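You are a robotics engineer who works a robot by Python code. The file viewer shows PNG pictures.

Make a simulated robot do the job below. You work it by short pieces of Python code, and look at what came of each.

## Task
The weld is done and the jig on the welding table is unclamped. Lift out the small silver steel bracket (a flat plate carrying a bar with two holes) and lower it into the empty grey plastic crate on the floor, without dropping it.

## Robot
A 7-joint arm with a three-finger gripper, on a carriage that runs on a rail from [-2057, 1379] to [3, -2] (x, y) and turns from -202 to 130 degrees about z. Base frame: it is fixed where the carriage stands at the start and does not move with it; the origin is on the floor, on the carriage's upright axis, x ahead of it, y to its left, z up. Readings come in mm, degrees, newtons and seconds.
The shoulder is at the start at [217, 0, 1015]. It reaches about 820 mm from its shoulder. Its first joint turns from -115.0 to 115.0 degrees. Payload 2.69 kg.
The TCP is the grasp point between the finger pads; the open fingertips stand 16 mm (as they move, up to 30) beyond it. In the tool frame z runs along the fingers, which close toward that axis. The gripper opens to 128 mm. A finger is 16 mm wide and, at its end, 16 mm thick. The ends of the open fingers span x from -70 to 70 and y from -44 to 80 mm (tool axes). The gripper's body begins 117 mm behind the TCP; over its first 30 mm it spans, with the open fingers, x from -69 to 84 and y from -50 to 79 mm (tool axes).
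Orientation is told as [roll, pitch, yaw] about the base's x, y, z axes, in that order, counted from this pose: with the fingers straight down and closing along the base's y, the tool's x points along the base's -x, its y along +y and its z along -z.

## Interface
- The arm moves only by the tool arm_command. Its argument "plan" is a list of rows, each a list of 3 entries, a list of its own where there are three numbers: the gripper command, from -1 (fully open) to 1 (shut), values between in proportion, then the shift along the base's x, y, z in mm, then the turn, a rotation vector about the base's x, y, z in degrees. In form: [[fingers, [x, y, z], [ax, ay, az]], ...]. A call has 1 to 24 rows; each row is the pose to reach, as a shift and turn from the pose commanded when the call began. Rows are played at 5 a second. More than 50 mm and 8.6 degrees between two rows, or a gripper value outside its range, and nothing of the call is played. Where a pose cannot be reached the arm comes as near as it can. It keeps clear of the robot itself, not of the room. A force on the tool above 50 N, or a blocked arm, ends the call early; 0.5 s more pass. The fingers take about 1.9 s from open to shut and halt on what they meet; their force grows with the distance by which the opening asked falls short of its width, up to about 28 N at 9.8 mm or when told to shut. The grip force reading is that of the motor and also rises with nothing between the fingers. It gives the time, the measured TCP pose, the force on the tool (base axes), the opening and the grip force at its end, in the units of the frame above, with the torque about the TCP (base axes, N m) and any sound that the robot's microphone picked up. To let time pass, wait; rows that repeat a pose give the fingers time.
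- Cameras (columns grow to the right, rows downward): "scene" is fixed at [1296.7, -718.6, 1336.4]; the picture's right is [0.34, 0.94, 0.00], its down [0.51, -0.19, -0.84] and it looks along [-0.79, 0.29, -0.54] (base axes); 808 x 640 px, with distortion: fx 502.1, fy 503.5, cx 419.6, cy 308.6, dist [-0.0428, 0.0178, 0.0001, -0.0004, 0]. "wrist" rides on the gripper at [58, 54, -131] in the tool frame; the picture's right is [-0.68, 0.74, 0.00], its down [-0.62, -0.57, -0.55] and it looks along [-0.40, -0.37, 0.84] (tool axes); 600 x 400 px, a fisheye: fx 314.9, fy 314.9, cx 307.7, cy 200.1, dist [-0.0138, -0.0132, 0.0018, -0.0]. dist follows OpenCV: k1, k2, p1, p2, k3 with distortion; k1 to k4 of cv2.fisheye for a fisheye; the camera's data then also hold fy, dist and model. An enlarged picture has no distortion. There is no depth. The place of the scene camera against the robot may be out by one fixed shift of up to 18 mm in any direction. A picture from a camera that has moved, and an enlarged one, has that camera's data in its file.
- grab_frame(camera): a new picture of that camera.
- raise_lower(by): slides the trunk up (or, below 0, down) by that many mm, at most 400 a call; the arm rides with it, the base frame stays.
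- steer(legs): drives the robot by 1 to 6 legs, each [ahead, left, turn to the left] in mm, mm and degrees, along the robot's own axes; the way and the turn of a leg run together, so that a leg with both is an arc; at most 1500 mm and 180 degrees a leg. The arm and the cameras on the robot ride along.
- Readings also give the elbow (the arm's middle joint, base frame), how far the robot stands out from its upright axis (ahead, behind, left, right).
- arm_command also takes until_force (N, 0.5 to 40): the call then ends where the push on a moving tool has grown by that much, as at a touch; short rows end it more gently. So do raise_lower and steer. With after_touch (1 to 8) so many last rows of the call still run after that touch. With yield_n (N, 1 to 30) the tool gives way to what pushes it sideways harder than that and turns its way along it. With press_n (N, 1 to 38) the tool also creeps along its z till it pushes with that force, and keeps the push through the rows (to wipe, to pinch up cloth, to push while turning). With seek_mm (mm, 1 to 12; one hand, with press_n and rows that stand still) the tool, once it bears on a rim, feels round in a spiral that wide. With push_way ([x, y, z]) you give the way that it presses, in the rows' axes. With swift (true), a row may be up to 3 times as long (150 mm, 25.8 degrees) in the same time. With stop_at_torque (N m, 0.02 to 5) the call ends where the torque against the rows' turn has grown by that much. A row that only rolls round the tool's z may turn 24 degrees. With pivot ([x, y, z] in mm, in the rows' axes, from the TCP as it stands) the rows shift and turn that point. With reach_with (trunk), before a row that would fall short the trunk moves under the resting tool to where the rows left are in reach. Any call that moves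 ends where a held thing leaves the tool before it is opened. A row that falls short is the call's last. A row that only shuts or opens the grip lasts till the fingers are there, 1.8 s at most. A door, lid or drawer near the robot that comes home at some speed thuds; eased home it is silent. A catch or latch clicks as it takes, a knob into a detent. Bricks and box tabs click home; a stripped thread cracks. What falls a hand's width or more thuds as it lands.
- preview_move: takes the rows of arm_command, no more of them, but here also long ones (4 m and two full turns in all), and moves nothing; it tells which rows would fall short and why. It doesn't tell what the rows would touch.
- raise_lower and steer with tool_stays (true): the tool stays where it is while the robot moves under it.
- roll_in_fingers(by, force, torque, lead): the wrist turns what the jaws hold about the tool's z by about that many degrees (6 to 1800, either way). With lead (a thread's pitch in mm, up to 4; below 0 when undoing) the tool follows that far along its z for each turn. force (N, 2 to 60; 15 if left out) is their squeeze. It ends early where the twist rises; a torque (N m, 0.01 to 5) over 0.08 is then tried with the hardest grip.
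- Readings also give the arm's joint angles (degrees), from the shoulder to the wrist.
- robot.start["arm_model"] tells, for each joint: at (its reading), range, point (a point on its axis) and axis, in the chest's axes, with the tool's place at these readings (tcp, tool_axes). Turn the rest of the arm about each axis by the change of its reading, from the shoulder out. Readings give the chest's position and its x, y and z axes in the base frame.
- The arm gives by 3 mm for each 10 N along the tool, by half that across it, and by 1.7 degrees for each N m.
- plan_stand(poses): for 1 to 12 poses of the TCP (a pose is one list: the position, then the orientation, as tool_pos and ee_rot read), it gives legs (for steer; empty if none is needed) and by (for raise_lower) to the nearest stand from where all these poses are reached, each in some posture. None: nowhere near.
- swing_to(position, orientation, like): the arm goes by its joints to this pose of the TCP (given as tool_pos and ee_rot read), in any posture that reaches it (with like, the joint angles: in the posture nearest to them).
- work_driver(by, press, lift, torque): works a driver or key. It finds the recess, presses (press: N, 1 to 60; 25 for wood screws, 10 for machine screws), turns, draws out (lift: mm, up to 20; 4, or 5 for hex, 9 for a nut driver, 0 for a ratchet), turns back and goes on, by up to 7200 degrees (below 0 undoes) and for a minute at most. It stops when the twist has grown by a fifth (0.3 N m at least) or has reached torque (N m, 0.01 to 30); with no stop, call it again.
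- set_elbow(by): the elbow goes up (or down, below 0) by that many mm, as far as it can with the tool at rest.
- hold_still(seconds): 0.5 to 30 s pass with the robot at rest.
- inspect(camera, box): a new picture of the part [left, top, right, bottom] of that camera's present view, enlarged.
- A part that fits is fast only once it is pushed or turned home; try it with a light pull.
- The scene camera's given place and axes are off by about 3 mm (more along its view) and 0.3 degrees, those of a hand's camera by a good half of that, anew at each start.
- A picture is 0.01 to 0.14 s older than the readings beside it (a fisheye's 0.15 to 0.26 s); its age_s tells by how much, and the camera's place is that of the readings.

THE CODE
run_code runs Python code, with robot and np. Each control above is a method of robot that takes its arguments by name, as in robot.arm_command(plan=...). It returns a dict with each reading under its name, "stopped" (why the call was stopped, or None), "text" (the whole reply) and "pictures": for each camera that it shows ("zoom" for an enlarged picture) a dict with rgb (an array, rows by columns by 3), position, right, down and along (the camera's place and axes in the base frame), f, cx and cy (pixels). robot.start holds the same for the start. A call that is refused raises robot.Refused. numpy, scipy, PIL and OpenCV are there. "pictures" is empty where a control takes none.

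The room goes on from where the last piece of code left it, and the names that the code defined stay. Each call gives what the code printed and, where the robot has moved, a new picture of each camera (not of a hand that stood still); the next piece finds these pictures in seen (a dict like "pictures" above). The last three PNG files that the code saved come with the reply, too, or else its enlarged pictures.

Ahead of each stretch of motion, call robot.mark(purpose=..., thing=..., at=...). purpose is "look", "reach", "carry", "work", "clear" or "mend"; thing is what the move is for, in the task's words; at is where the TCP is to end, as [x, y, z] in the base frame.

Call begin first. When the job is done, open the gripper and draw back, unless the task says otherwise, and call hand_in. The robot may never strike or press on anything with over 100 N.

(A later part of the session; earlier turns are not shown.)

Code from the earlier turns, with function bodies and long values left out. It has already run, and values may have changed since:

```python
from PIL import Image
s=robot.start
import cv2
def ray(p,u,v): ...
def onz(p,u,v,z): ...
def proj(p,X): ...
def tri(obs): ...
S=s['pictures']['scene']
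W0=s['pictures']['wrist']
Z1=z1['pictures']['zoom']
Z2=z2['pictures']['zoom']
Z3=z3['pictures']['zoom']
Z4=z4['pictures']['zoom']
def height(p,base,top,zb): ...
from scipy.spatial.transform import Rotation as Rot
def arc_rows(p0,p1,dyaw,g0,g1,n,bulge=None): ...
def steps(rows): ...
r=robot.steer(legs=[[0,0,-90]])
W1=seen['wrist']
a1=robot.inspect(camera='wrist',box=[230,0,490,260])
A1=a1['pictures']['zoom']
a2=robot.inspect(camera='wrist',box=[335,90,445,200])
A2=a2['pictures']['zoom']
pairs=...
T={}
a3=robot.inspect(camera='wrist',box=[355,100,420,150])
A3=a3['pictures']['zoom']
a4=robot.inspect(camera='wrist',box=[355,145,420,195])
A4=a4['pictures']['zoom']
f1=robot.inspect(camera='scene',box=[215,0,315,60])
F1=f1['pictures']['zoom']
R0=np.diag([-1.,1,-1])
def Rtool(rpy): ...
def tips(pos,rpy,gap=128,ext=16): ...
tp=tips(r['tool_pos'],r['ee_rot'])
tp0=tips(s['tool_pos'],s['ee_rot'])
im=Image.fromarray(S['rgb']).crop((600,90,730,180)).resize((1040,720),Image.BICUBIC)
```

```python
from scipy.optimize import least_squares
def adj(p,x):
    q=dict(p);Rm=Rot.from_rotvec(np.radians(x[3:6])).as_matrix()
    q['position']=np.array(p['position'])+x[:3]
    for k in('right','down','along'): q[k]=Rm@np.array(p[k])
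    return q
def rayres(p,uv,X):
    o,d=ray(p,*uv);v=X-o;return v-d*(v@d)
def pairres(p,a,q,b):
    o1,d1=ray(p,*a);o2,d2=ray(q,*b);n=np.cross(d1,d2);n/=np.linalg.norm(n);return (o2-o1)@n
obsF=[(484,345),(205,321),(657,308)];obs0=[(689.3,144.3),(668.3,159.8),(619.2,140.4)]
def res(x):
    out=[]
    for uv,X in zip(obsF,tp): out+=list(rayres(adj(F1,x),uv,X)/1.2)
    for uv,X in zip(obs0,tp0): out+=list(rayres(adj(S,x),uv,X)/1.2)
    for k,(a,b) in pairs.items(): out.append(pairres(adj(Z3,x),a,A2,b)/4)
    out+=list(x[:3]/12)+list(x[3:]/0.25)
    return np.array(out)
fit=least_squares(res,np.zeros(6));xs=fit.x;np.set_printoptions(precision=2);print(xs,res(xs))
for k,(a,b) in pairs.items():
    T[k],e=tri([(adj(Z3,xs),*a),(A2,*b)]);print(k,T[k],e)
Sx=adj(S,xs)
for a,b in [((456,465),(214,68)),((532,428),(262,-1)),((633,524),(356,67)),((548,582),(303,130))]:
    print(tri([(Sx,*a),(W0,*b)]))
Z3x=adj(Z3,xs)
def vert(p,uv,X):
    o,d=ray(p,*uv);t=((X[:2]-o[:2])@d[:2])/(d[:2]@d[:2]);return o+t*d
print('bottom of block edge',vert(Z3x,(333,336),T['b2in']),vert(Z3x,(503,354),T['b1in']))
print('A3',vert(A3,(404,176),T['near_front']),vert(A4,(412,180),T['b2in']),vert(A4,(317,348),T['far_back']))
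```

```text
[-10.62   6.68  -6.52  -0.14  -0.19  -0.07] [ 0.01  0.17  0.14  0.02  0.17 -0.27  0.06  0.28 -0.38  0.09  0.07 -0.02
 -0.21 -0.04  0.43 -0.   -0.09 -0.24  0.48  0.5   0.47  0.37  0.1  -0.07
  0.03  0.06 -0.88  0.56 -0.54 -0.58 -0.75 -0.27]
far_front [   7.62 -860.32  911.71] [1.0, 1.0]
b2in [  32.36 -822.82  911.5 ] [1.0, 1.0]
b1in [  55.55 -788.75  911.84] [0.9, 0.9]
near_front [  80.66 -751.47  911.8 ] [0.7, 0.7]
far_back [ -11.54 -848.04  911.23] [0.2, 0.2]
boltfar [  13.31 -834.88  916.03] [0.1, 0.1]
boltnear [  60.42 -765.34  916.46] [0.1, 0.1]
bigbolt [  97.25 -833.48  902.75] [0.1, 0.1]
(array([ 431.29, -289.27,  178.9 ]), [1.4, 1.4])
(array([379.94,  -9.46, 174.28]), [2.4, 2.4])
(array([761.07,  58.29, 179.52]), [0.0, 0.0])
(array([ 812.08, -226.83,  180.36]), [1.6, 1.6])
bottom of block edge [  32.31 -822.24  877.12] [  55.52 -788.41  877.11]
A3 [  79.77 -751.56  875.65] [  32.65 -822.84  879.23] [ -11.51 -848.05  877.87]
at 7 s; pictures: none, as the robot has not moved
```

```python
bb=T['far_front']-T['near_front'];bb[2]=0;bb/=np.linalg.norm(bb);aa=np.array([bb[1],-bb[0],0]);print(bb,aa,np.degrees(np.arctan2(bb[1],bb[0])))
O=(T['far_front']+T['near_front'])/2;O[2]=0
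def loc(X): X=np.array(X)-O;return np.array([X@bb,X@aa,X[2]])
def glob(s_,t_,z_): return O+s_*bb+t_*aa+np.array([0,0,z_])
zt=911.6;zp=877.3
for k in T: print(k,loc(T[k]))
print('wall top',[loc(onz(A3,*q,zt)) for q in [(344,237),(364,235),(367,234),(453,224),(363,428),(445,421)]],[loc(onz(A4,*q,zt)) for q in [(348,414),(366,413),(444,406),(372,249),(450,240)]])
print('plate',[loc(onz(A3,*q,zp)) for q in [(97,220),(404,176),(308,193)]],[loc(onz(A4,*q,zp)) for q in [(131,369),(317,348),(412,150)]])
print('rims',[loc(onz(A3,*q,877)) for q in [(80,192),(434,140),(42,207),(466,150)]],[loc(onz(A4,*q,877)) for q in [(120,405),(84,385),(460,347)]])
Z1x=adj(Z1,xs);Z2x=adj(Z2,xs);Z4x=adj(Z4,xs)
for n,o in {'post1':[(Z1x,178,140),(A1,381,538)],'post2':[(Z1x,252,109),(A1,282,548)],'trap1':[(Z2x,672,184),(A1,521,84)],'trap2':[(Z2x,441,208),(A1,513,219)],'trap3':[(Z2x,466,193),(A1,489,223)],'clamp':[(Z4x,255,78),(A1,101,409)],'clamp2':[(Z4x,391,68),(A1,63,342)],'barbolt':[(Z2x,327,216),(A1,227,440)],'blockbolt':[(Z2x,759,352),(A1,351,138)]}.items():
    X,e=tri(o);print(n,loc(X),e)
print('block',[loc(onz(A1,*q,880)) for q in [(318,107),(316,285)]],'long bar',[loc(onz(A1,*q,890)) for q in [(226,138),(247,460)]])
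```

```text
[-0.56 -0.83  0.  ] [-0.83  0.56  0.  ] -123.86379330922145
far_front [ 65.55  -0.   911.71]
b2in [ 20.61   0.35 911.5 ]
b1in [-20.59   0.08 911.84]
near_front [-65.55  -0.   911.8 ]
far_back [ 66.03  22.74 911.23]
boltfar [ 41.25   9.44 916.03]
boltnear [-42.75   9.08 916.46]
bigbolt [ -6.69 -59.47 902.75]
wall top [array([-65.29,  22.97, 911.6 ]), array([-65.13,  18.69, 911.6 ]), array([-65.26,  18.05, 911.6 ]), array([-64.89,  -0.29, 911.6 ]), array([-20.32,  17.83, 911.6 ]), array([-19.44,  -0.57, 911.6 ])] [array([ 66.18,  22.75, 911.6 ]), array([ 66.51,  18.32, 911.6 ]), array([ 67.16,  -0.8 , 911.6 ]), array([ 21.06,  17.89, 911.6 ]), array([ 21.24,  -0.36, 911.6 ])]
plate [array([-65.08,  71.08, 877.3 ]), array([-65.52,   1.14, 877.3 ]), array([-64.63,  22.84, 877.3 ])] [array([ 65.9 ,  70.96, 877.3 ]), array([ 66.35,  22.59, 877.3 ]), array([ 13.25,  -0.18, 877.3 ])]
rims [array([-72.01,  74.64, 877.  ]), array([-72.71,  -5.4 , 877.  ]), array([-69.76,  83.47, 877.  ]), array([-69.43, -12.7 , 877.  ])] [array([ 76.66,  74.2 , 877.  ]), array([ 69.21,  83.39, 877.  ]), array([ 71.42, -14.52, 877.  ])]
post1 [  89.37   -5.58 1022.85] [1.2, 1.2]
post2 [  87.81   80.23 1024.33] [1.0, 1.0]
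trap1 [-225.67  -79.24  979.76] [0.9, 0.9]
trap2 [-146.17  -95.56  970.54] [1.0, 1.0]
trap3 [-145.83  -79.41  970.24] [1.0, 1.0]
clamp [ -54.82  215.36 1000.74] [0.2, 0.2]
clamp2 [-116.27  232.37 1005.3 ] [3.1, 3.1]
barbolt [ 55.87 111.44 878.12] [1.0, 1.0]
blockbolt [-205.58   -4.46  887.67] [0.2, 0.2]
block [array([-229.19,   19.64,  880.  ]), array([-94.01,  19.01, 880.  ])] long bar [array([-219.01,   92.92,  890.  ]), array([ 77.72,  92.17, 890.  ])]
at 7 s; pictures: none, as the robot has not moved
```

```python
def Rgrasp(th):
    th=np.radians(th);z=bb*np.sin(th)-np.array([0,0,1.])*np.cos(th);y=-aa;x=np.cross(y,z);return np.stack([x,y,z],1)
def rpy(R): return Rot.from_matrix(R@R0.T).as_euler('xyz',degrees=True)
def ease(n,k=3):
    w=np.ones(n);k=min(k,n//2)
    for i in range(k): w[i]=w[-1-i]=(i+1)/(k+1)
    return np.cumsum(w)/w.sum()
def line_rows(p0,Ra,p1,Rb,g0,g1,n,bulge=(0,0,0),k=3):
    rv=np.degrees(Rot.from_matrix(Rb@Ra.T).as_rotvec());d=np.array(p1,float)-np.array(p0,float)
    return [[float(g0+(g1-g0)*min(1,t*1.15)),[float(v) for v in d*t+4*t*(1-t)*np.array(bulge)],[float(v) for v in rv*t]] for t in ease(n,k)]
TH=20;Rg=Rgrasp(TH);zt_=Rg[:,2]
tipc=glob(3.8,24.5,890.5);Pg=tipc-30*zt_;Ppre=Pg-75*zt_
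print(Pg,Ppre,rpy(Rg))
cur=np.array(r['tool_pos']);Rc=Rtool(r['ee_rot'])
rows=line_rows(cur,Rc,Ppre,Rg,-1,0.45,13,bulge=(5,-15,15));print(steps(rows))
rv=rows[-1][2]
test=rows+[[0.45,list(Pg-cur),rv],[1,list(Pg-cur+[0,0,40]),rv],[1,list(Pg-cur+[0,0,130]),rv]]
print(robot.preview_move(plan=[[a,[float(v) for v in b],c] for a,b,c in test])['text'])
```

```text
[  27.39 -786.88  918.69] [  41.69 -765.58  989.17] [   0.    -20.   -123.86]
(np.float64(33.87782588941742), np.float64(3.988104561618889))
every row is in reach
at 7 s; pictures: scene, wrist
```

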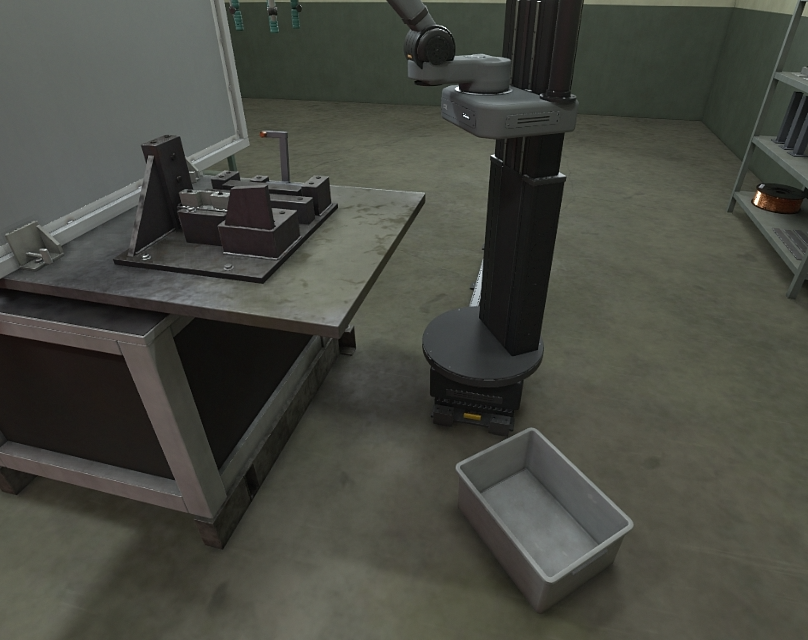

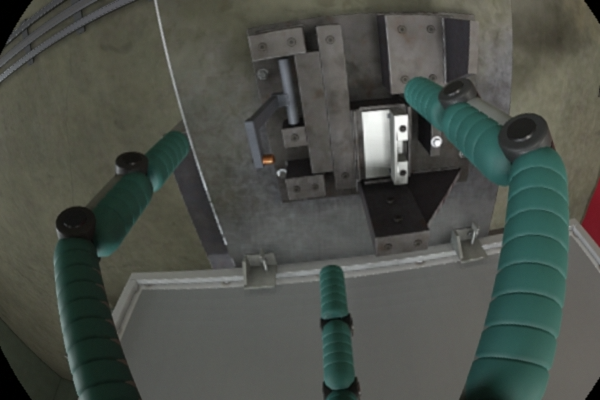

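```python
robot.mark(purpose='reach',thing='small silver steel bracket',at=[float(v) for v in Pg])
r2=robot.arm_command(plan=rows);print(r2['text'])
W2=robot.grab_frame(camera='wrist')['pictures']['wrist']
B1=robot.inspect(camera='wrist',box=[200,100,420,320])['pictures']['zoom']
G1=robot.inspect(camera='scene',box=[160,130,270,230])['pictures']['zoom']
```

```text
t: 9.6
tool_pos: [40.0, -765.7, 989.0]
ee_rot: [-0.1, -19.9, -124.0]
force: [0.8, -0.5, -0.6]
ft_torque: [0.0, -0.02, -0.04]
finger_gap: 35.1
grip_force: 0.1
joint angles: [-20.6, 16.9, 56.0, 60.9, -31.6, 56.6, 32.7]
elbow: [77.4, -462.8, 1324.9]
joints allow a turn about the tool's z of: [160.0, -210.0]
trunk travel left (down, up): [-812.0, 178.0]
robot x, y, heading: [-3.4, -2.7, -89.5]
stands out: [800.0, 1624.0, 245.0, 2281.0]
chest position: [-2.0, -0.2, 1195.3]
chest axes: [[0.0127, -0.9999, -0.0001], [0.9999, 0.0127, 0.0001], [-0.0001, -0.0001, 1.0]]
at 10 s; pictures: scene, wrist, 031_zoom.png, 032_zoom.png
```

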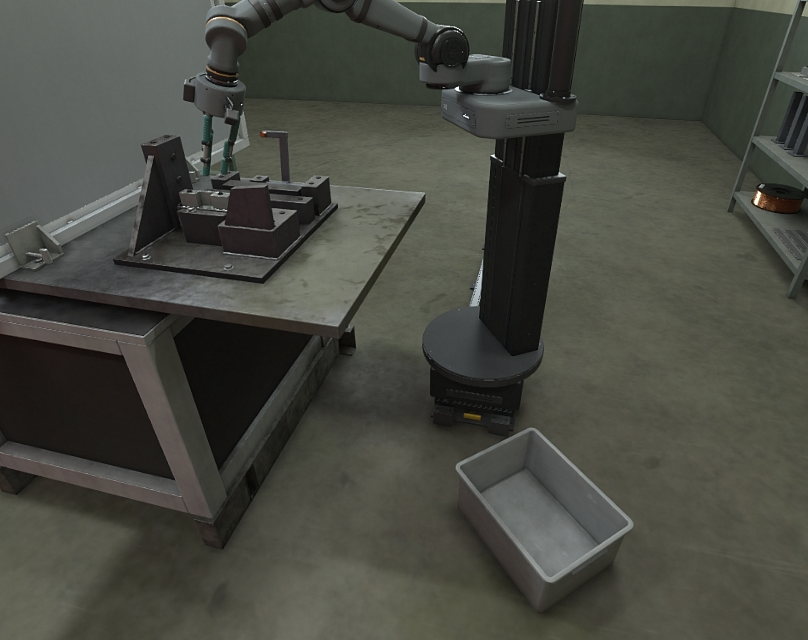

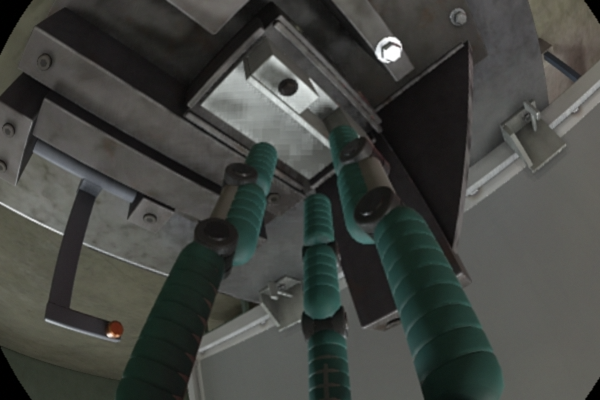

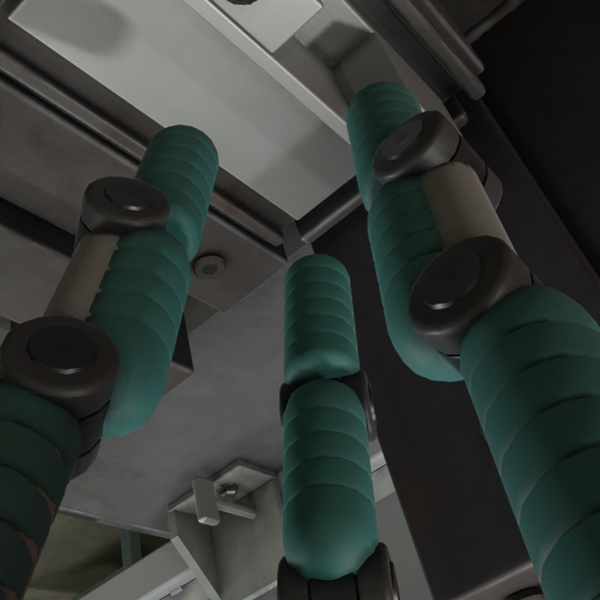

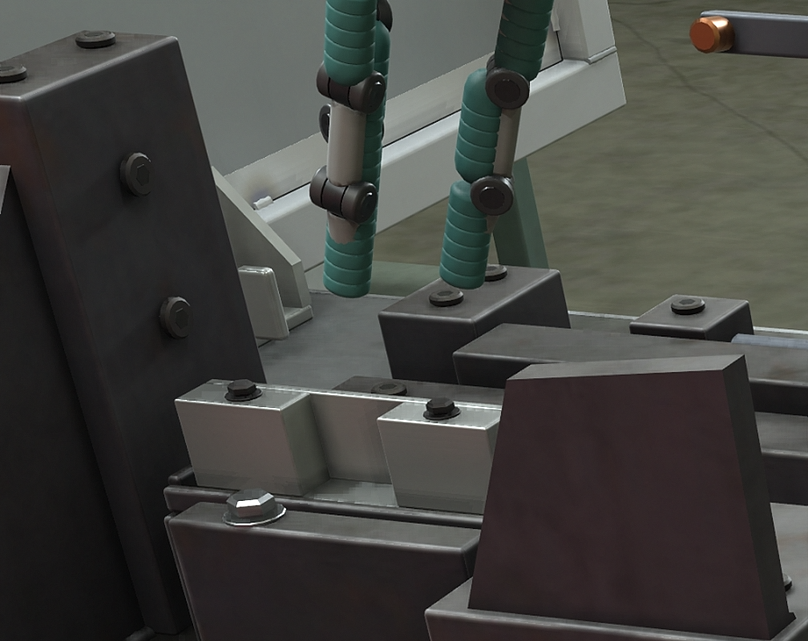

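```python
B2=robot.inspect(camera='wrist',box=[190,10,390,210])['pictures']['zoom']
G1x=adj(G1,xs)
def overlay(p,name,extra=()):
    im=np.ascontiguousarray(p['rgb']).copy();sc=1.6
    im=cv2.resize(im,None,fx=sc,fy=sc,interpolation=cv2.INTER_CUBIC)
    top=[(-65.5,0),(-20.5,0),(-20.5,18),(20.7,18),(20.7,0),(65.8,0),(65.8,22.8),(-65.5,22.8)]
    for poly,z,c in((top,zt,(255,0,0)),([(-65.5,0),(65.8,0),(65.8,71),(-65.5,71)],zp,(255,255,0))):
        uv=(proj(p,[glob(a,b,z) for a,b in poly])+.5)*sc-.5
        cv2.polylines(im,[np.round(uv*16).astype(np.int32)],True,c,1,cv2.LINE_AA,4)
    for X in extra:
        uv=(proj(p,X)[0]+.5)*sc-.5;cv2.circle(im,tuple(int(v) for v in uv),3,(255,0,255),-1)
    Image.fromarray(im).save(name)
tp2=tips(r2['tool_pos'],r2['ee_rot'],35.1,30)
print([loc(x) for x in tp2],proj(G1x,tp2),proj(B2,tp2))
overlay(B2,'o1.png',tp2);overlay(G1x,'o2.png',tp2)
```

```text
[array([-20.78,   0.36, 960.75]), array([ -0.09,  38.73, 968.34]), array([-41.7 ,  38.63, 953.28])] [[345.22 287.45]
 [351.8  231.03]
 [459.9  279.27]] [[448.67 414.52]
 [384.33 576.31]
 [253.89 455.44]]
at 10 s; pictures: o1.png, o2.png
```

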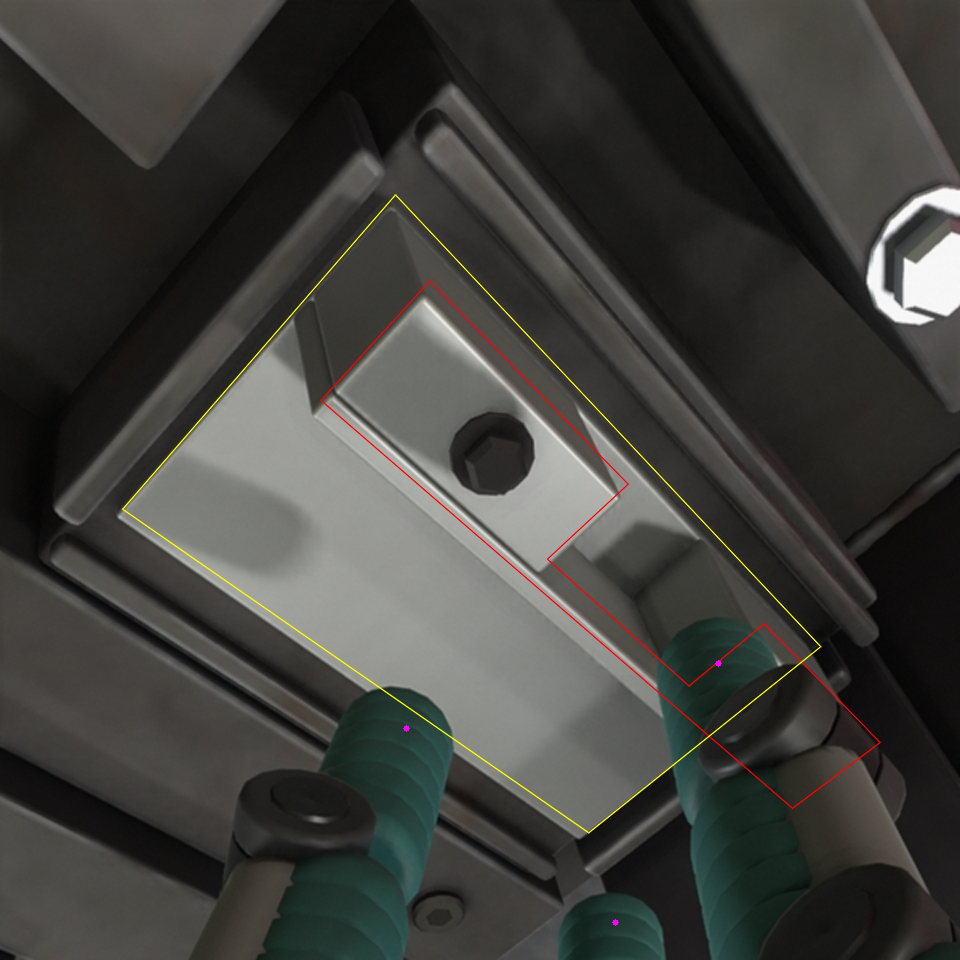

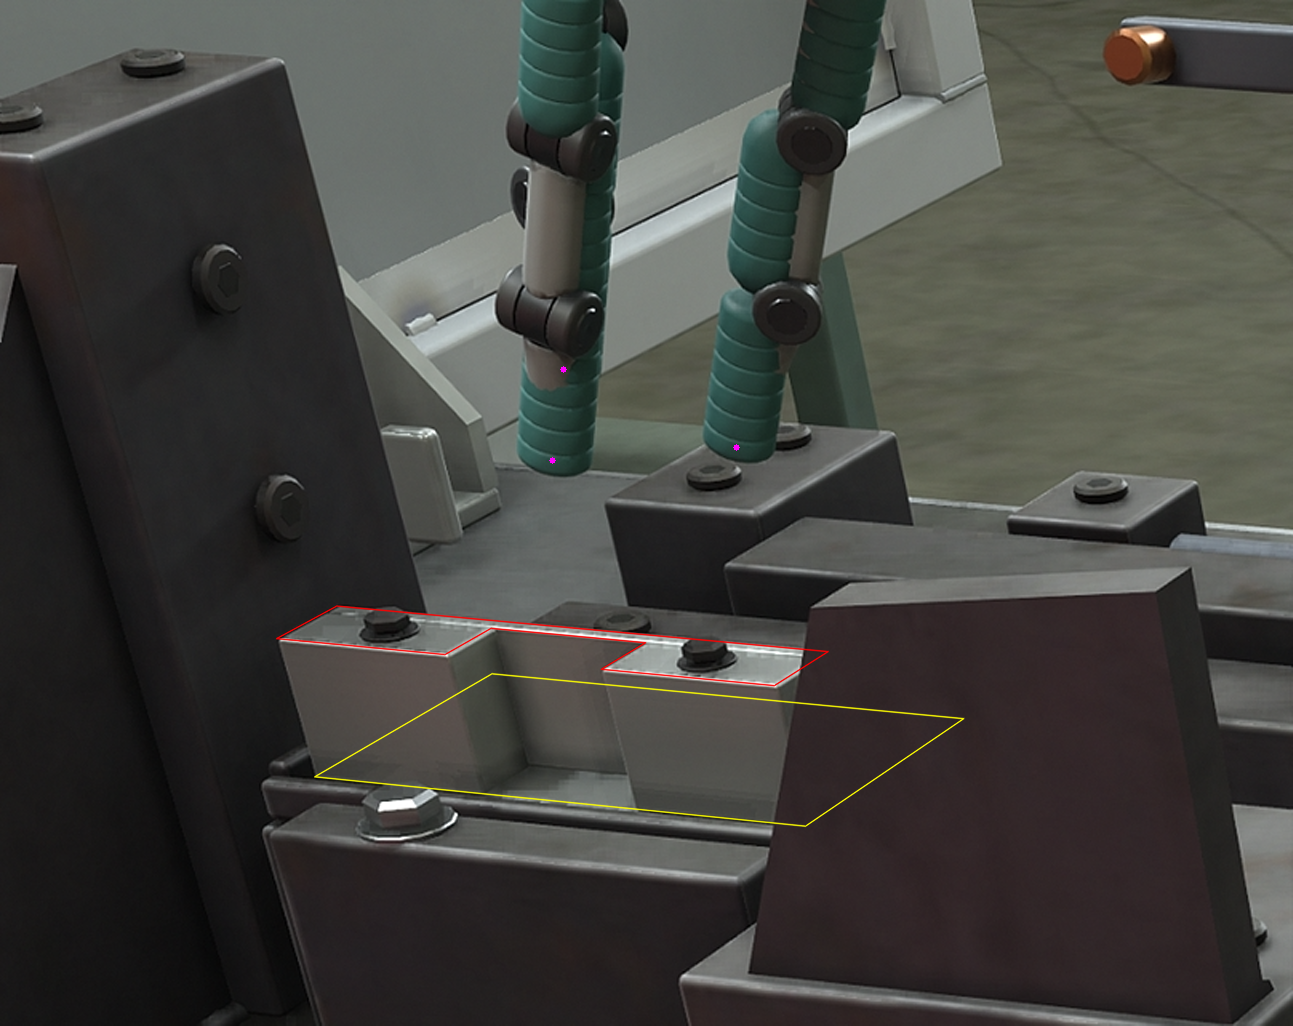

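```python
for n,a,b in (('near_front',(453,224),(265,186.7)),('b1in',(445,421),(386.7,309.2)),('wall',(344,237),(196,257.3))):
    X,e=tri([(A3,*a),(B2,*b)]);print(n,loc(X),e)
tipc=glob(4.3,25.5,892);Pg=tipc-30*zt_
cur=np.array(r2['tool_pos']);Rc=Rtool(r2['ee_rot'])
rows=line_rows(cur,Rg,Pg,Rg,0.45,0.45,7,k=2)
robot.mark(purpose='reach',thing='small silver steel bracket',at=[float(v) for v in Pg])
r3=robot.arm_command(plan=rows,until_force=10);print(r3['text']);print(Pg,[loc(x) for x in tips(r3['tool_pos'],r3['ee_rot'],35.1,30)])
B3=robot.inspect(camera='wrist',box=[190,60,410,280])['pictures']['zoom']
G2=robot.inspect(camera='scene',box=[165,160,255,230])['pictures']['zoom']
```

```text
near_front [-66.62   1.32 917.12] [0.2, 0.2]
b1in [-22.41   1.23 916.59] [0.7, 0.7]
wall [-66.39  23.8  914.98] [0.1, 0.1]
t: 12.9
tool_pos: [26.7, -787.6, 918.4]
ee_rot: [-0.1, -19.9, -123.9]
force: [0.5, -0.1, 0.1]
ft_torque: [-0.02, -0.04, 0.03]
finger_gap: 35.1
grip_force: 0.1
joint angles: [-17.5, 14.6, 68.2, 51.8, -31.1, 52.9, 34.1]
elbow: [69.6, -488.5, 1268.7]
joints allow a turn about the tool's z of: [160.0, -210.0]
trunk travel left (down, up): [-812.0, 178.0]
robot x, y, heading: [-3.4, -2.7, -89.5]
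stands out: [820.0, 1624.0, 245.0, 2281.0]
chest position: [-2.0, -0.4, 1195.3]
chest axes: [[0.0127, -0.9999, -0.0002], [0.9999, 0.0127, 0.0001], [-0.0001, -0.0002, 1.0]]
[  26.29 -786.73  920.19] [array([  4.77,  -0.82, 890.15]), array([ 25.53,  37.52, 897.74]), array([-16.08,  37.49, 882.68])]
at 13 s; pictures: scene, wrist, 036_zoom.png, 037_zoom.png
```

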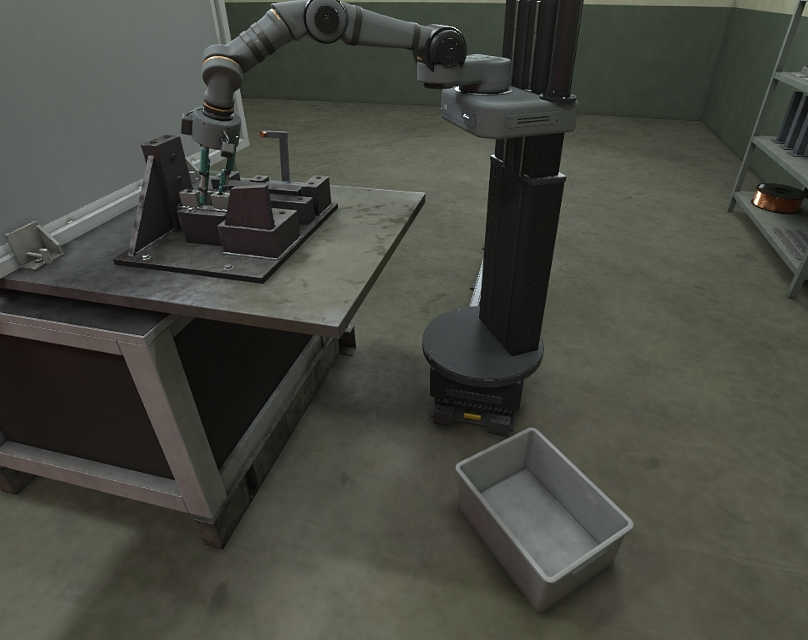

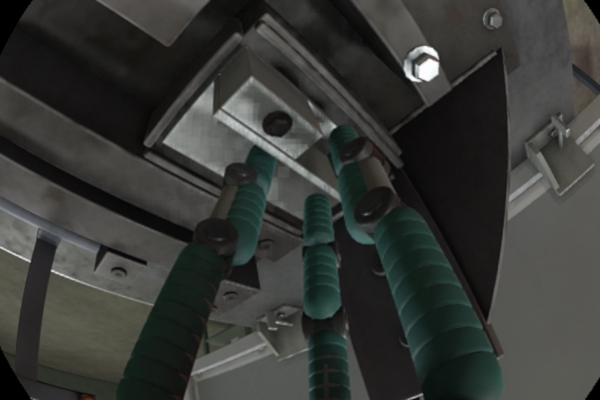

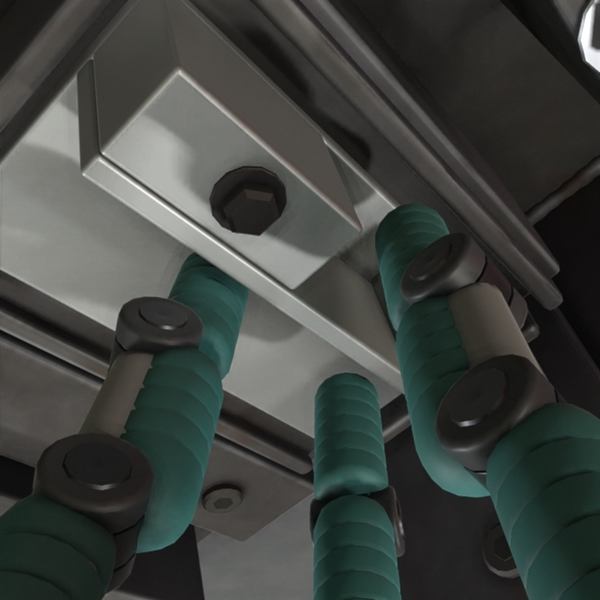

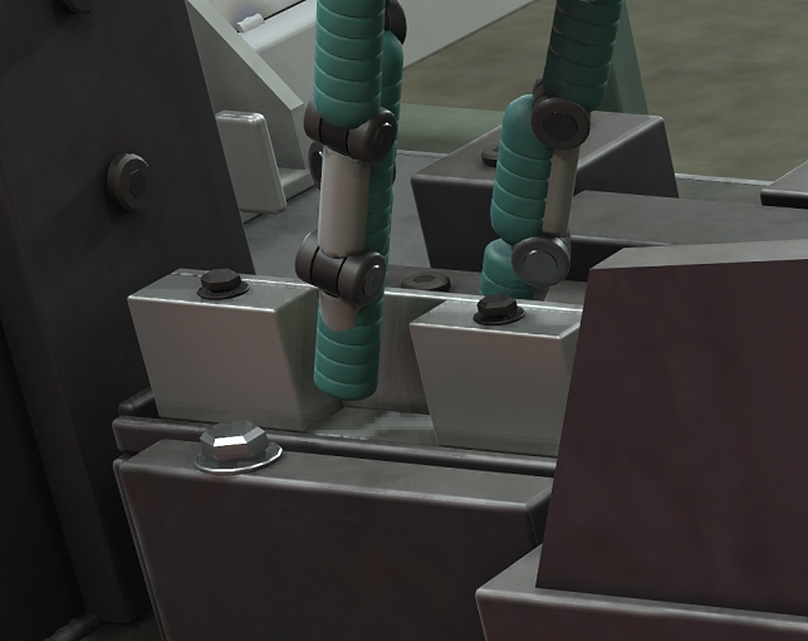

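```python
r4=robot.arm_command(plan=[[1,[0,0,0],[0,0,0]]]);print(r4['text'])
B4=robot.inspect(camera='wrist',box=[190,60,410,280])['pictures']['zoom']
G3=robot.inspect(camera='scene',box=[165,160,255,230])['pictures']['zoom']
```

```text
t: 13.8
tool_pos: [26.9, -785.8, 918.8]
ee_rot: [-0.1, -19.8, -123.9]
force: [0.6, 1.7, -0.3]
mean force: [-0.49, 0.31, 0.04]
ft_torque: [-0.03, -0.05, 0.04]
finger_gap: 12.0
grip_force: 27.2
joint angles: [-17.4, 14.6, 68.2, 51.8, -31.0, 52.9, 34.0]
elbow: [69.6, -488.5, 1268.7]
joints allow a turn about the tool's z of: [160.0, -210.0]
trunk travel left (down, up): [-812.0, 178.0]
robot x, y, heading: [-3.4, -2.7, -89.5]
stands out: [820.0, 1624.0, 245.0, 2282.0]
chest position: [-2.1, -0.1, 1195.3]
chest axes: [[0.0126, -0.9999, 0.0001], [0.9999, 0.0126, 0.0001], [-0.0001, 0.0001, 1.0]]
at 14 s; pictures: scene, wrist, 040_zoom.png, 041_zoom.png
```

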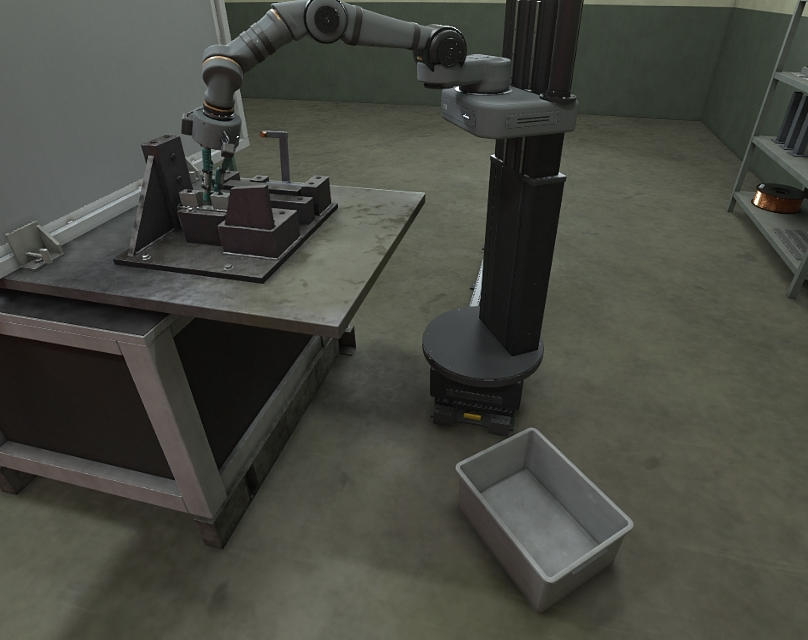

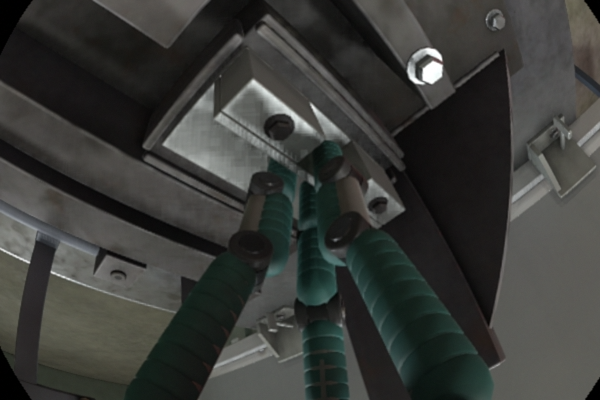

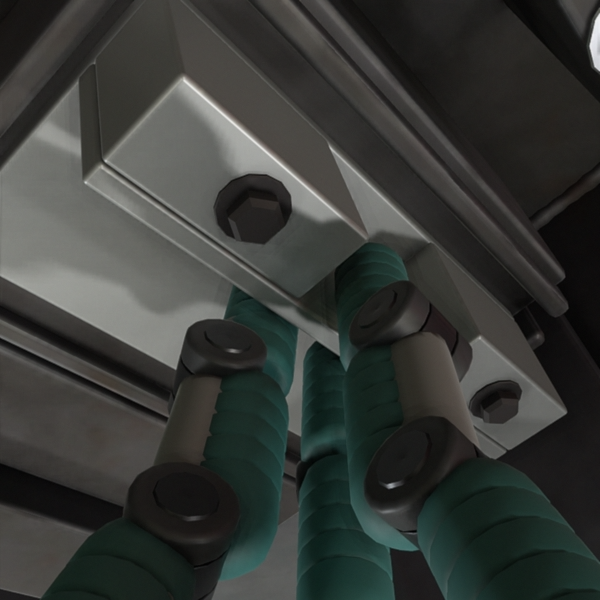

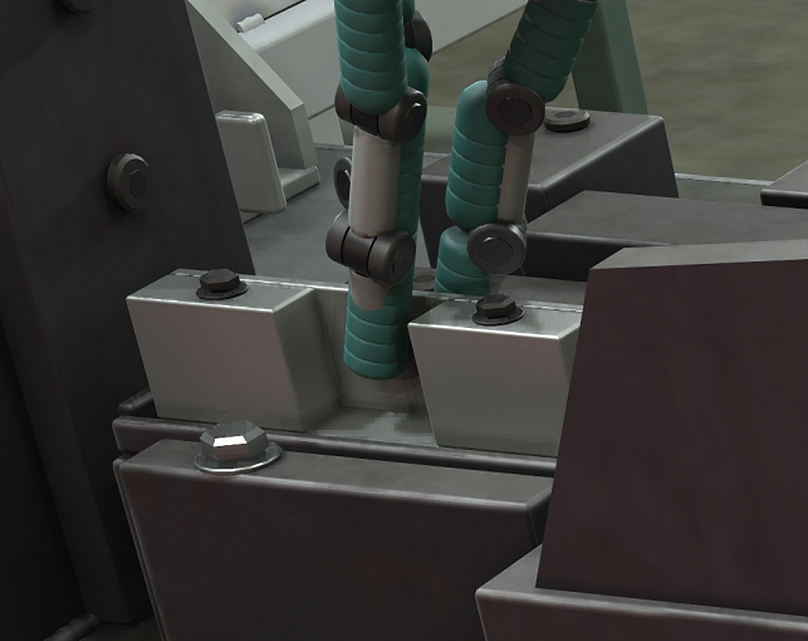

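```python
robot.mark(purpose='carry',thing='small silver steel bracket',at=[596,-117,50])
rows=[[1,[0,0,z],[0,0,0]] for z in (2,5,10,16,23,30,36,40)]
r5=robot.arm_command(plan=rows);print(r5['text'])
B5=robot.inspect(camera='wrist',box=[190,60,410,280])['pictures']['zoom']
G4=robot.inspect(camera='scene',box=[165,150,255,220])['pictures']['zoom']
```

```text
t: 16.6
tool_pos: [27.2, -787.4, 961.2]
ee_rot: [-0.2, -19.8, -123.9]
force: [-0.1, -0.3, -6.4]
ft_torque: [0.08, -0.02, -0.01]
finger_gap: 12.0
grip_force: 27.5
joint angles: [-16.5, 13.4, 63.7, 51.4, -31.6, 58.8, 30.7]
elbow: [66.7, -486.2, 1291.5]
joints allow a turn about the tool's z of: [160.0, -210.0]
trunk travel left (down, up): [-812.0, 178.0]
robot x, y, heading: [-3.4, -2.7, -89.5]
stands out: [821.0, 1624.0, 245.0, 2281.0]
chest position: [0.9, -0.3, 1195.5]
chest axes: [[0.0127, -0.9999, -0.0007], [0.9999, 0.0127, 0.0], [0.0, -0.0007, 1.0]]
at 17 s; pictures: scene, wrist, 044_zoom.png, 045_zoom.png
```

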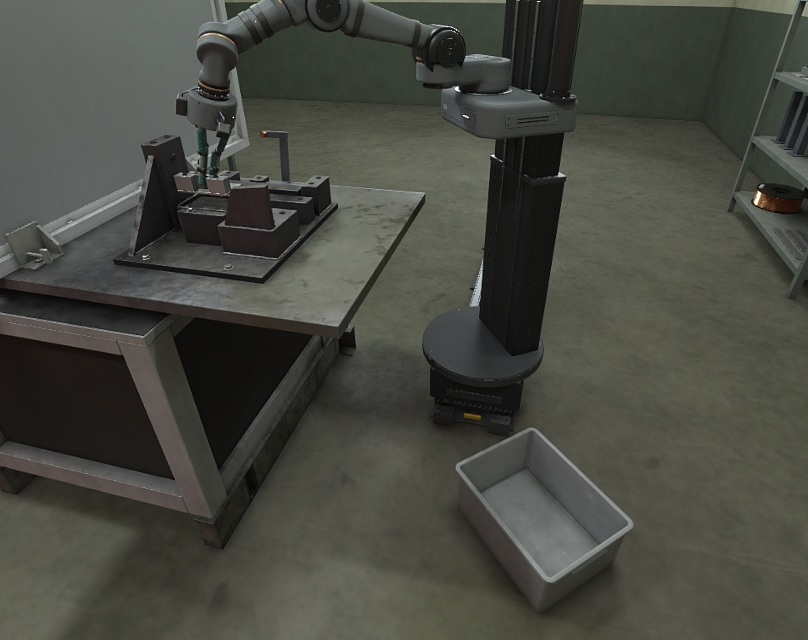

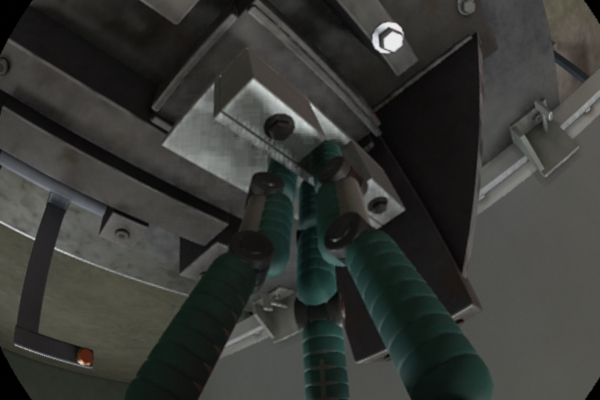

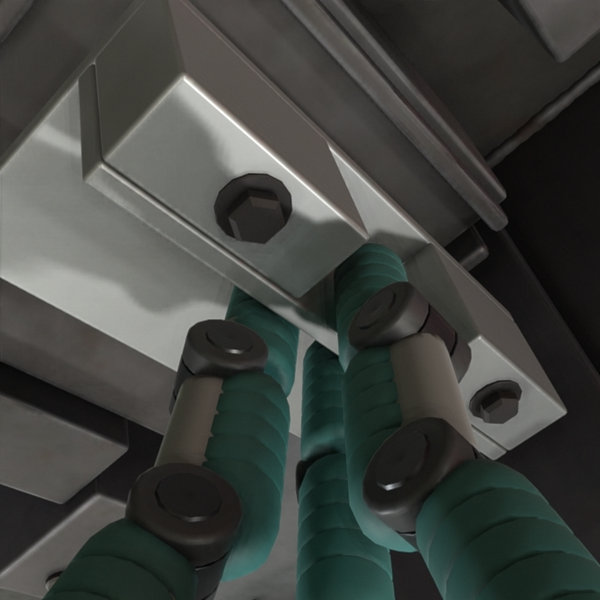

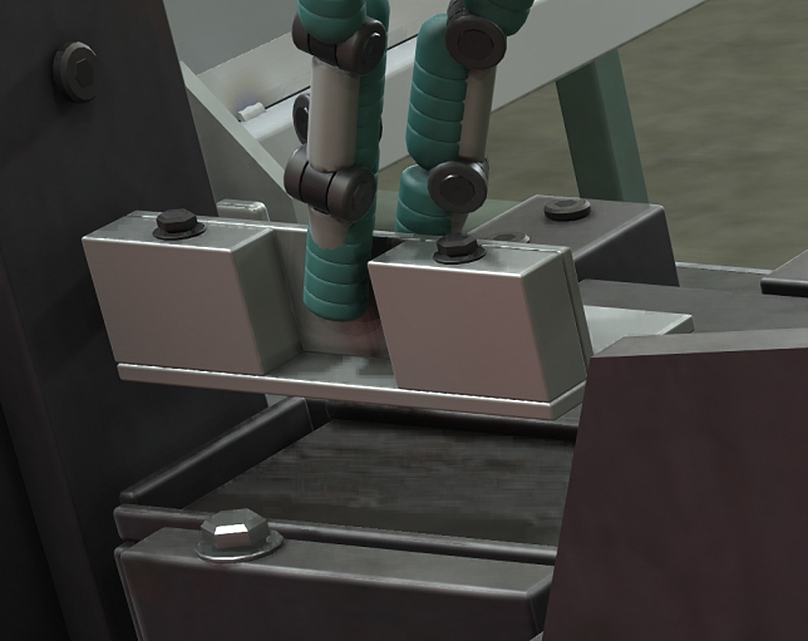

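```python
def Rz(a): return Rot.from_euler('z',a,degrees=True).as_matrix()
C=np.array([596,-117,0.]);cl=np.array([np.cos(np.radians(9.6)),np.sin(np.radians(9.6)),0]);cw=np.array([-cl[1],cl[0],0])
Pfin=C+25*cl+5*cw;TURN=79
cur=np.array(r5['tool_pos']);tgt=Rz(-TURN)@Pfin;tgt[2]=1090
dyaw=(9.6-TURN)-(-123.9);print(tgt,dyaw)
rows=[];d=tgt-cur
for t in ease(16,4):
    h=t**1.6; v=1-(1-t)**1.6
    rows.append([1,[float(d[0]*h),float(d[1]*h),float(d[2]*v)],[0,0,float(dyaw*t**1.5)]])
print(steps(rows))
# clearance of the bracket's corners from the tall post (s>=83, top 1028)
g0=np.array(r4['tool_pos']);cor=np.array([glob(a,b,872.3)-g0 for a in(-66,66) for b in(0,71)])
for q in rows[::2]:
    L=np.array([loc(cur+q[1]+Rz(q[2][2])@c) for c in cor]);print(L[:,0].max().round(),L[:,1].min().round(),L[:,1].max().round(),L[0,2].round())
pv=robot.preview_move(plan=rows);print(pv['text'])
if pv['text'].startswith('every row'):
    robot.mark(purpose='carry',thing='small silver steel bracket',at=[float(Pfin[0]),float(Pfin[1]),52])
    r6=robot.arm_command(plan=rows);print(r6['text'])
    if r6['stopped'] is None and r6['force'][2]<-4.5 and r6['finger_gap']>10:
        r7=robot.steer(legs=[[0,0,TURN]]);print(r7['text'])
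        B6=robot.inspect(camera='wrist',box=[190,60,410,280])['pictures']['zoom']
```

```text
[  12.35 -629.02 1090.  ] 54.5
(np.float64(19.61060113588478), np.float64(6.060766320354901))
67.0 -1.0 70.0 918.0
65.0 -1.0 74.0 935.0
59.0 1.0 87.0 962.0
46.0 6.0 108.0 989.0
27.0 14.0 133.0 1012.0
2.0 25.0 159.0 1029.0
-27.0 39.0 183.0 1040.0
-46.0 49.0 197.0 1043.0
every row is in reach
t: 20.5
tool_pos: [13.0, -628.0, 1089.7]
ee_rot: [0.1, -19.9, -69.6]
force: [1.1, 0.4, -5.4]
ft_torque: [0.05, 0.02, -0.01]
finger_gap: 12.0
grip_force: 27.7
joint angles: [-4.7, 11.9, 16.2, 109.5, 3.7, 43.3, -48.8]
elbow: [2.3, -329.4, 1460.8]
joints allow a turn about the tool's z of: [230.0, -140.0]
trunk travel left (down, up): [-812.0, 178.0]
robot x, y, heading: [-3.4, -2.7, -89.5]
stands out: [659.0, 1624.0, 245.0, 2282.0]
chest position: [0.0, -1.5, 1194.3]
chest axes: [[0.0126, -0.9999, -0.0008], [0.9999, 0.0126, 0.0], [0.0, -0.0008, 1.0]]
t: 24.1
tool_pos: [617.4, -111.6, 1089.4]
ee_rot: [0.0, -20.0, 9.1]
force: [0.0, 0.0, -6.0]
ft_torque: [-0.06, 0.03, -0.04]
finger_gap: 12.0
grip_force: 28.0
joint angles: [-4.8, 12.0, 16.0, 109.5, 3.6, 43.4, -48.7]
elbow: [321.7, -61.7, 1461.9]
trunk travel left (down, up): [-811.0, 179.0]
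robot x, y, heading: [1.5, -1.3, -10.5]
stands out: [658.0, 2520.0, 1164.0, 219.0]
chest position: [0.9, -0.4, 1194.6]
chest axes: [[0.9824, -0.187, -0.0005], [0.187, 0.9824, -0.0003], [0.0006, 0.0002, 1.0]]
at 24 s; pictures: scene, wrist, 050_zoom.png
```

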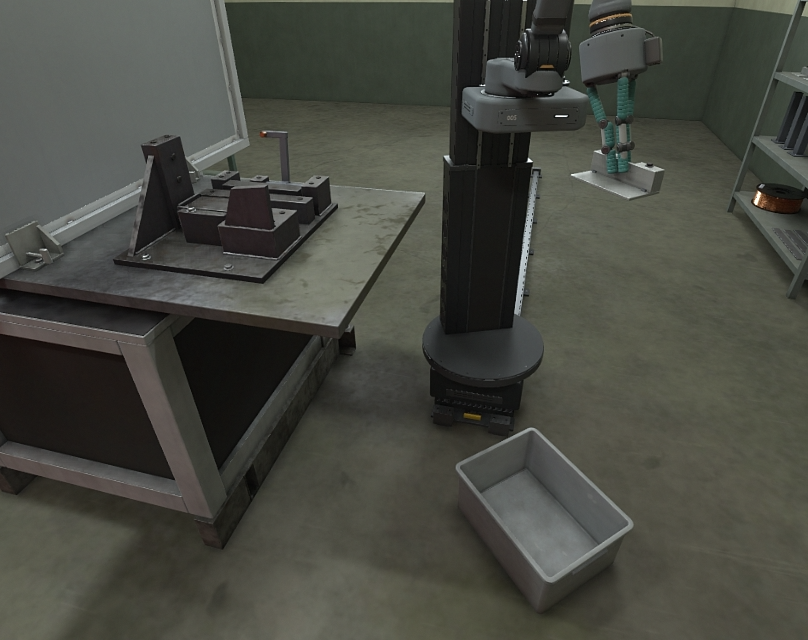

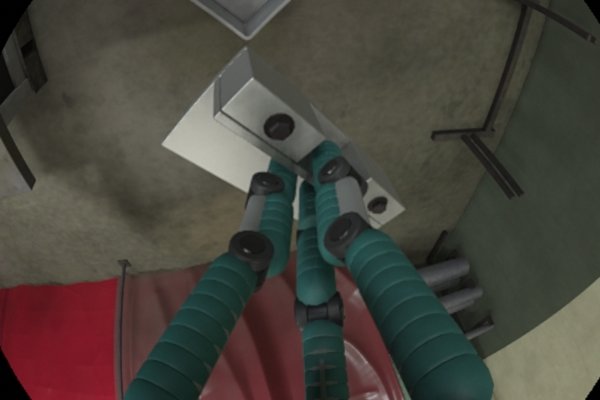

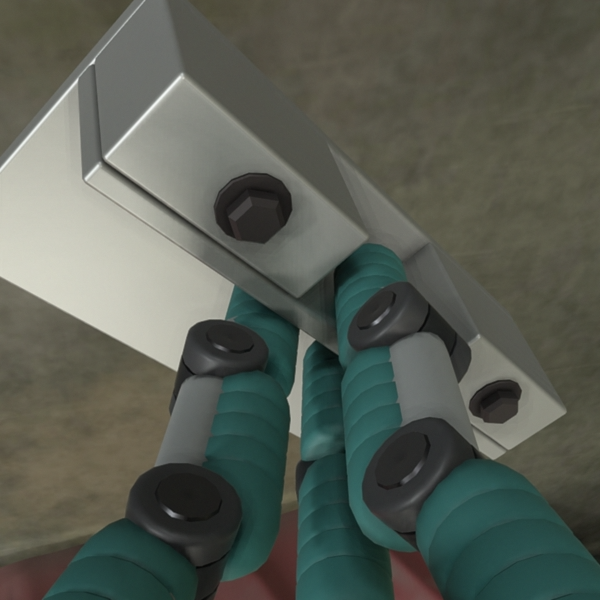

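```python
r8=robot.raise_lower(by=-385)
if r8['stopped'] is None and r8['finger_gap']>10:
    r8=robot.raise_lower(by=-385)
print(r8['text'])
```

```text
t: 34.6
tool_pos: [617.4, -114.1, 320.3]
ee_rot: [0.2, -20.1, 8.9]
force: [1.0, 0.1, -6.3]
ft_torque: [-0.04, 0.05, -0.01]
finger_gap: 12.0
grip_force: 27.7
joint angles: [-5.2, 12.7, 16.1, 109.5, 3.8, 43.5, -49.2]
elbow: [325.2, -64.3, 690.2]
trunk travel left (down, up): [-41.0, 949.0]
robot x, y, heading: [1.5, -1.3, -10.5]
stands out: [658.0, 2520.0, 1162.0, 219.0]
chest position: [-0.6, 0.1, 424.9]
chest axes: [[0.9822, -0.188, -0.0005], [0.188, 0.9822, 0.0], [0.0005, -0.0001, 1.0]]
at 35 s; pictures: scene, wrist
```

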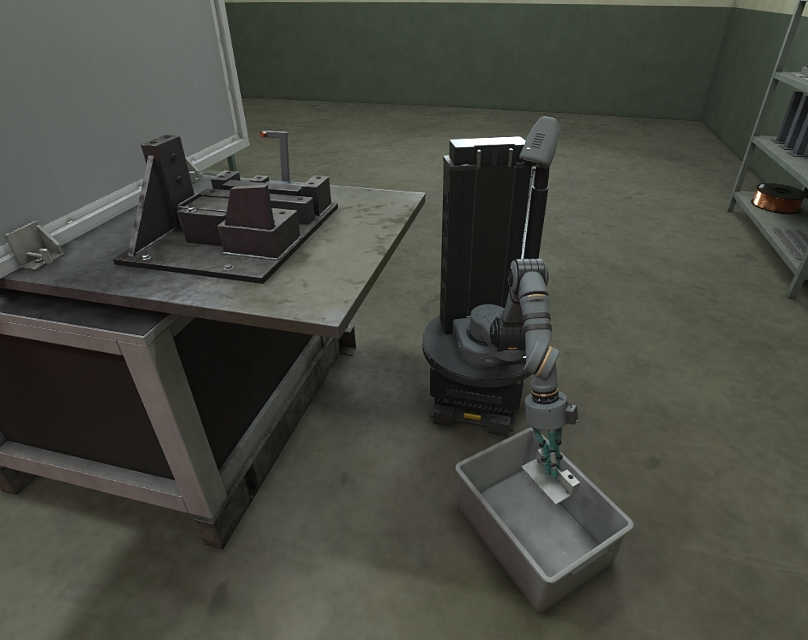

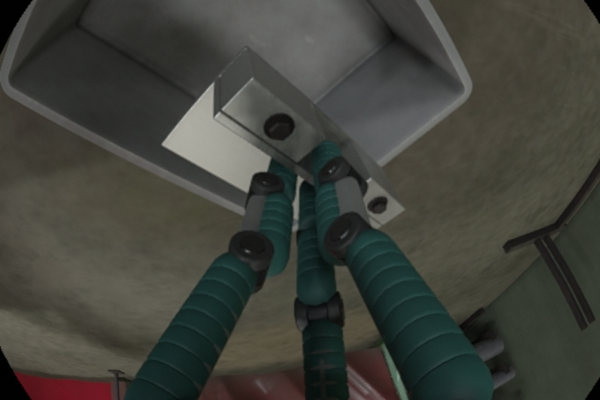

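```python
W4=robot.grab_frame(camera='wrist')['pictures']['wrist']
def cloc(X): X=np.array(X)-C;return np.array([X@cl,X@cw,X[2]])
for a,b in [((456,465),(1,84)),((633,524),(471,90)),((481,492),(78,25))]:
    X,e=tri([(Sx,*a),(W4,*b)]);print(cloc(X),e)
print([cloc(onz(W4,*q,5)) for q in [(78,25),(394,37)]])
cur=np.array(r8['tool_pos']);print(cloc(cur))
tgt=np.array([Pfin[0],Pfin[1],78.]);d=tgt-cur
rows=[[1,[float(v) for v in d*t],[0,0,0]] for t in ease(13,4)]
print(steps(rows))
print(robot.preview_move(plan=rows+[[1,[float(d[0]),float(d[1]),float(d[2]-35)],[0,0,0]]])['text'])
```

```text
[-189.63 -144.83  182.69] [0.3, 0.3]
[192.26 144.16 180.41] [0.4, 0.4]
[-144.98  -93.12   92.79] [11.6, 11.6]
[array([-176.97, -139.48,    5.  ]), array([186.33, 132.6 ,   5.  ])]
[ 21.58  -0.71 320.3 ]
(np.float64(26.93237012367836), np.float64(0.0))
every row is in reach
at 35 s; pictures: scene, wrist
```

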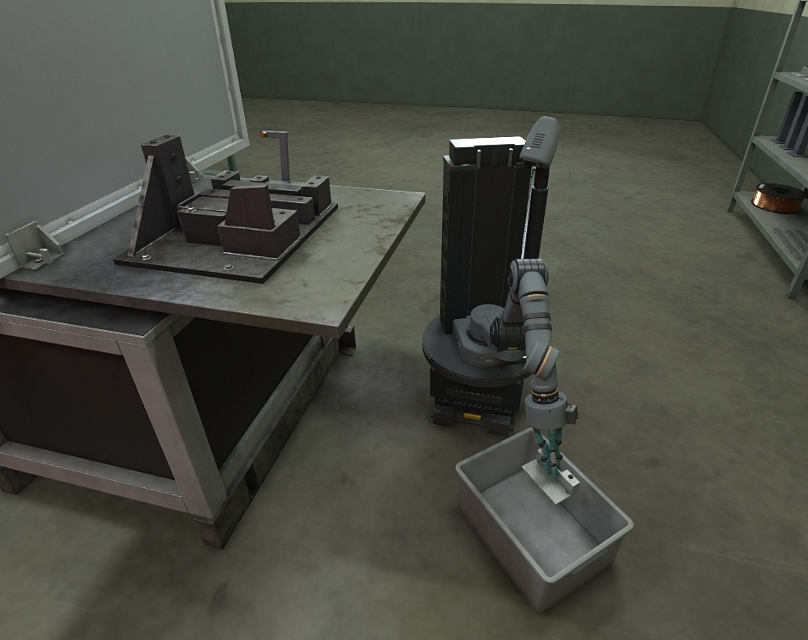

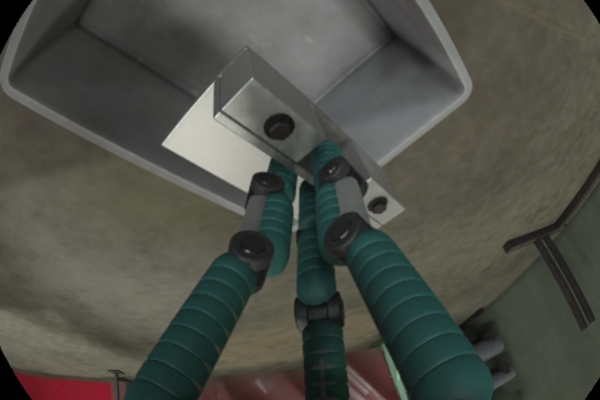

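```python
tgt=np.array([Pfin[0],Pfin[1],72.]);d=tgt-cur
rows=[[1,[float(v) for v in d*t],[0,0,0]] for t in ease(13,4)]
r9=robot.arm_command(plan=rows);print(r9['text'])
if r9['stopped'] is None and r9['force'][2]<-4:
    r10=robot.arm_command(plan=[[1,[0,0,-2.2*i],[0,0,0]] for i in range(1,15)],until_force=5);print(r10['text'])
G5=robot.inspect(camera='scene',box=[450,420,650,620])['pictures']['zoom']
```

```text
t: 38.3
tool_pos: [619.9, -107.3, 71.7]
ee_rot: [0.1, -20.0, 8.9]
force: [0.7, -0.5, -6.7]
ft_torque: [0.0, 0.07, -0.01]
finger_gap: 12.0
grip_force: 27.3
joint angles: [43.9, -57.3, 59.1, 101.2, 94.3, 2.6, -101.6]
elbow: [413.5, -126.0, 541.3]
joints allow a turn about the tool's z of: [340.0, -160.0]
trunk travel left (down, up): [-41.0, 949.0]
robot x, y, heading: [1.5, -1.3, -10.5]
stands out: [659.0, 2520.0, 1162.0, 219.0]
chest position: [-0.4, -0.2, 425.1]
chest axes: [[0.9822, -0.1879, -0.0007], [0.1879, 0.9822, 0.0], [0.0007, -0.0001, 1.0]]
t: 41.1
tool_pos: [618.9, -106.0, 51.1]
ee_rot: [0.2, -20.0, 8.9]
force: [-0.3, 0.4, -4.9]
ft_torque: [-0.01, -0.01, -0.03]
finger_gap: 12.0
grip_force: 27.8
joint angles: [47.4, -61.6, 63.4, 96.8, 94.5, 2.4, -100.8]
elbow: [412.8, -128.6, 521.0]
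joints allow a turn about the tool's z of: [350.0, -160.0]
trunk travel left (down, up): [-43.0, 947.0]
robot x, y, heading: [1.5, -1.3, -10.5]
stands out: [659.0, 2520.0, 1162.0, 219.0]
chest position: [-0.4, -0.2, 425.0]
chest axes: [[0.9822, -0.1879, -0.0005], [0.1879, 0.9822, 0.0], [0.0005, -0.0001, 1.0]]
stopped in row 12: the force on the tool changed by as much as was asked; the commanded pose now lies on the row's line, as far along as the tool got
at 41 s; pictures: scene, wrist, 060_zoom.png
```

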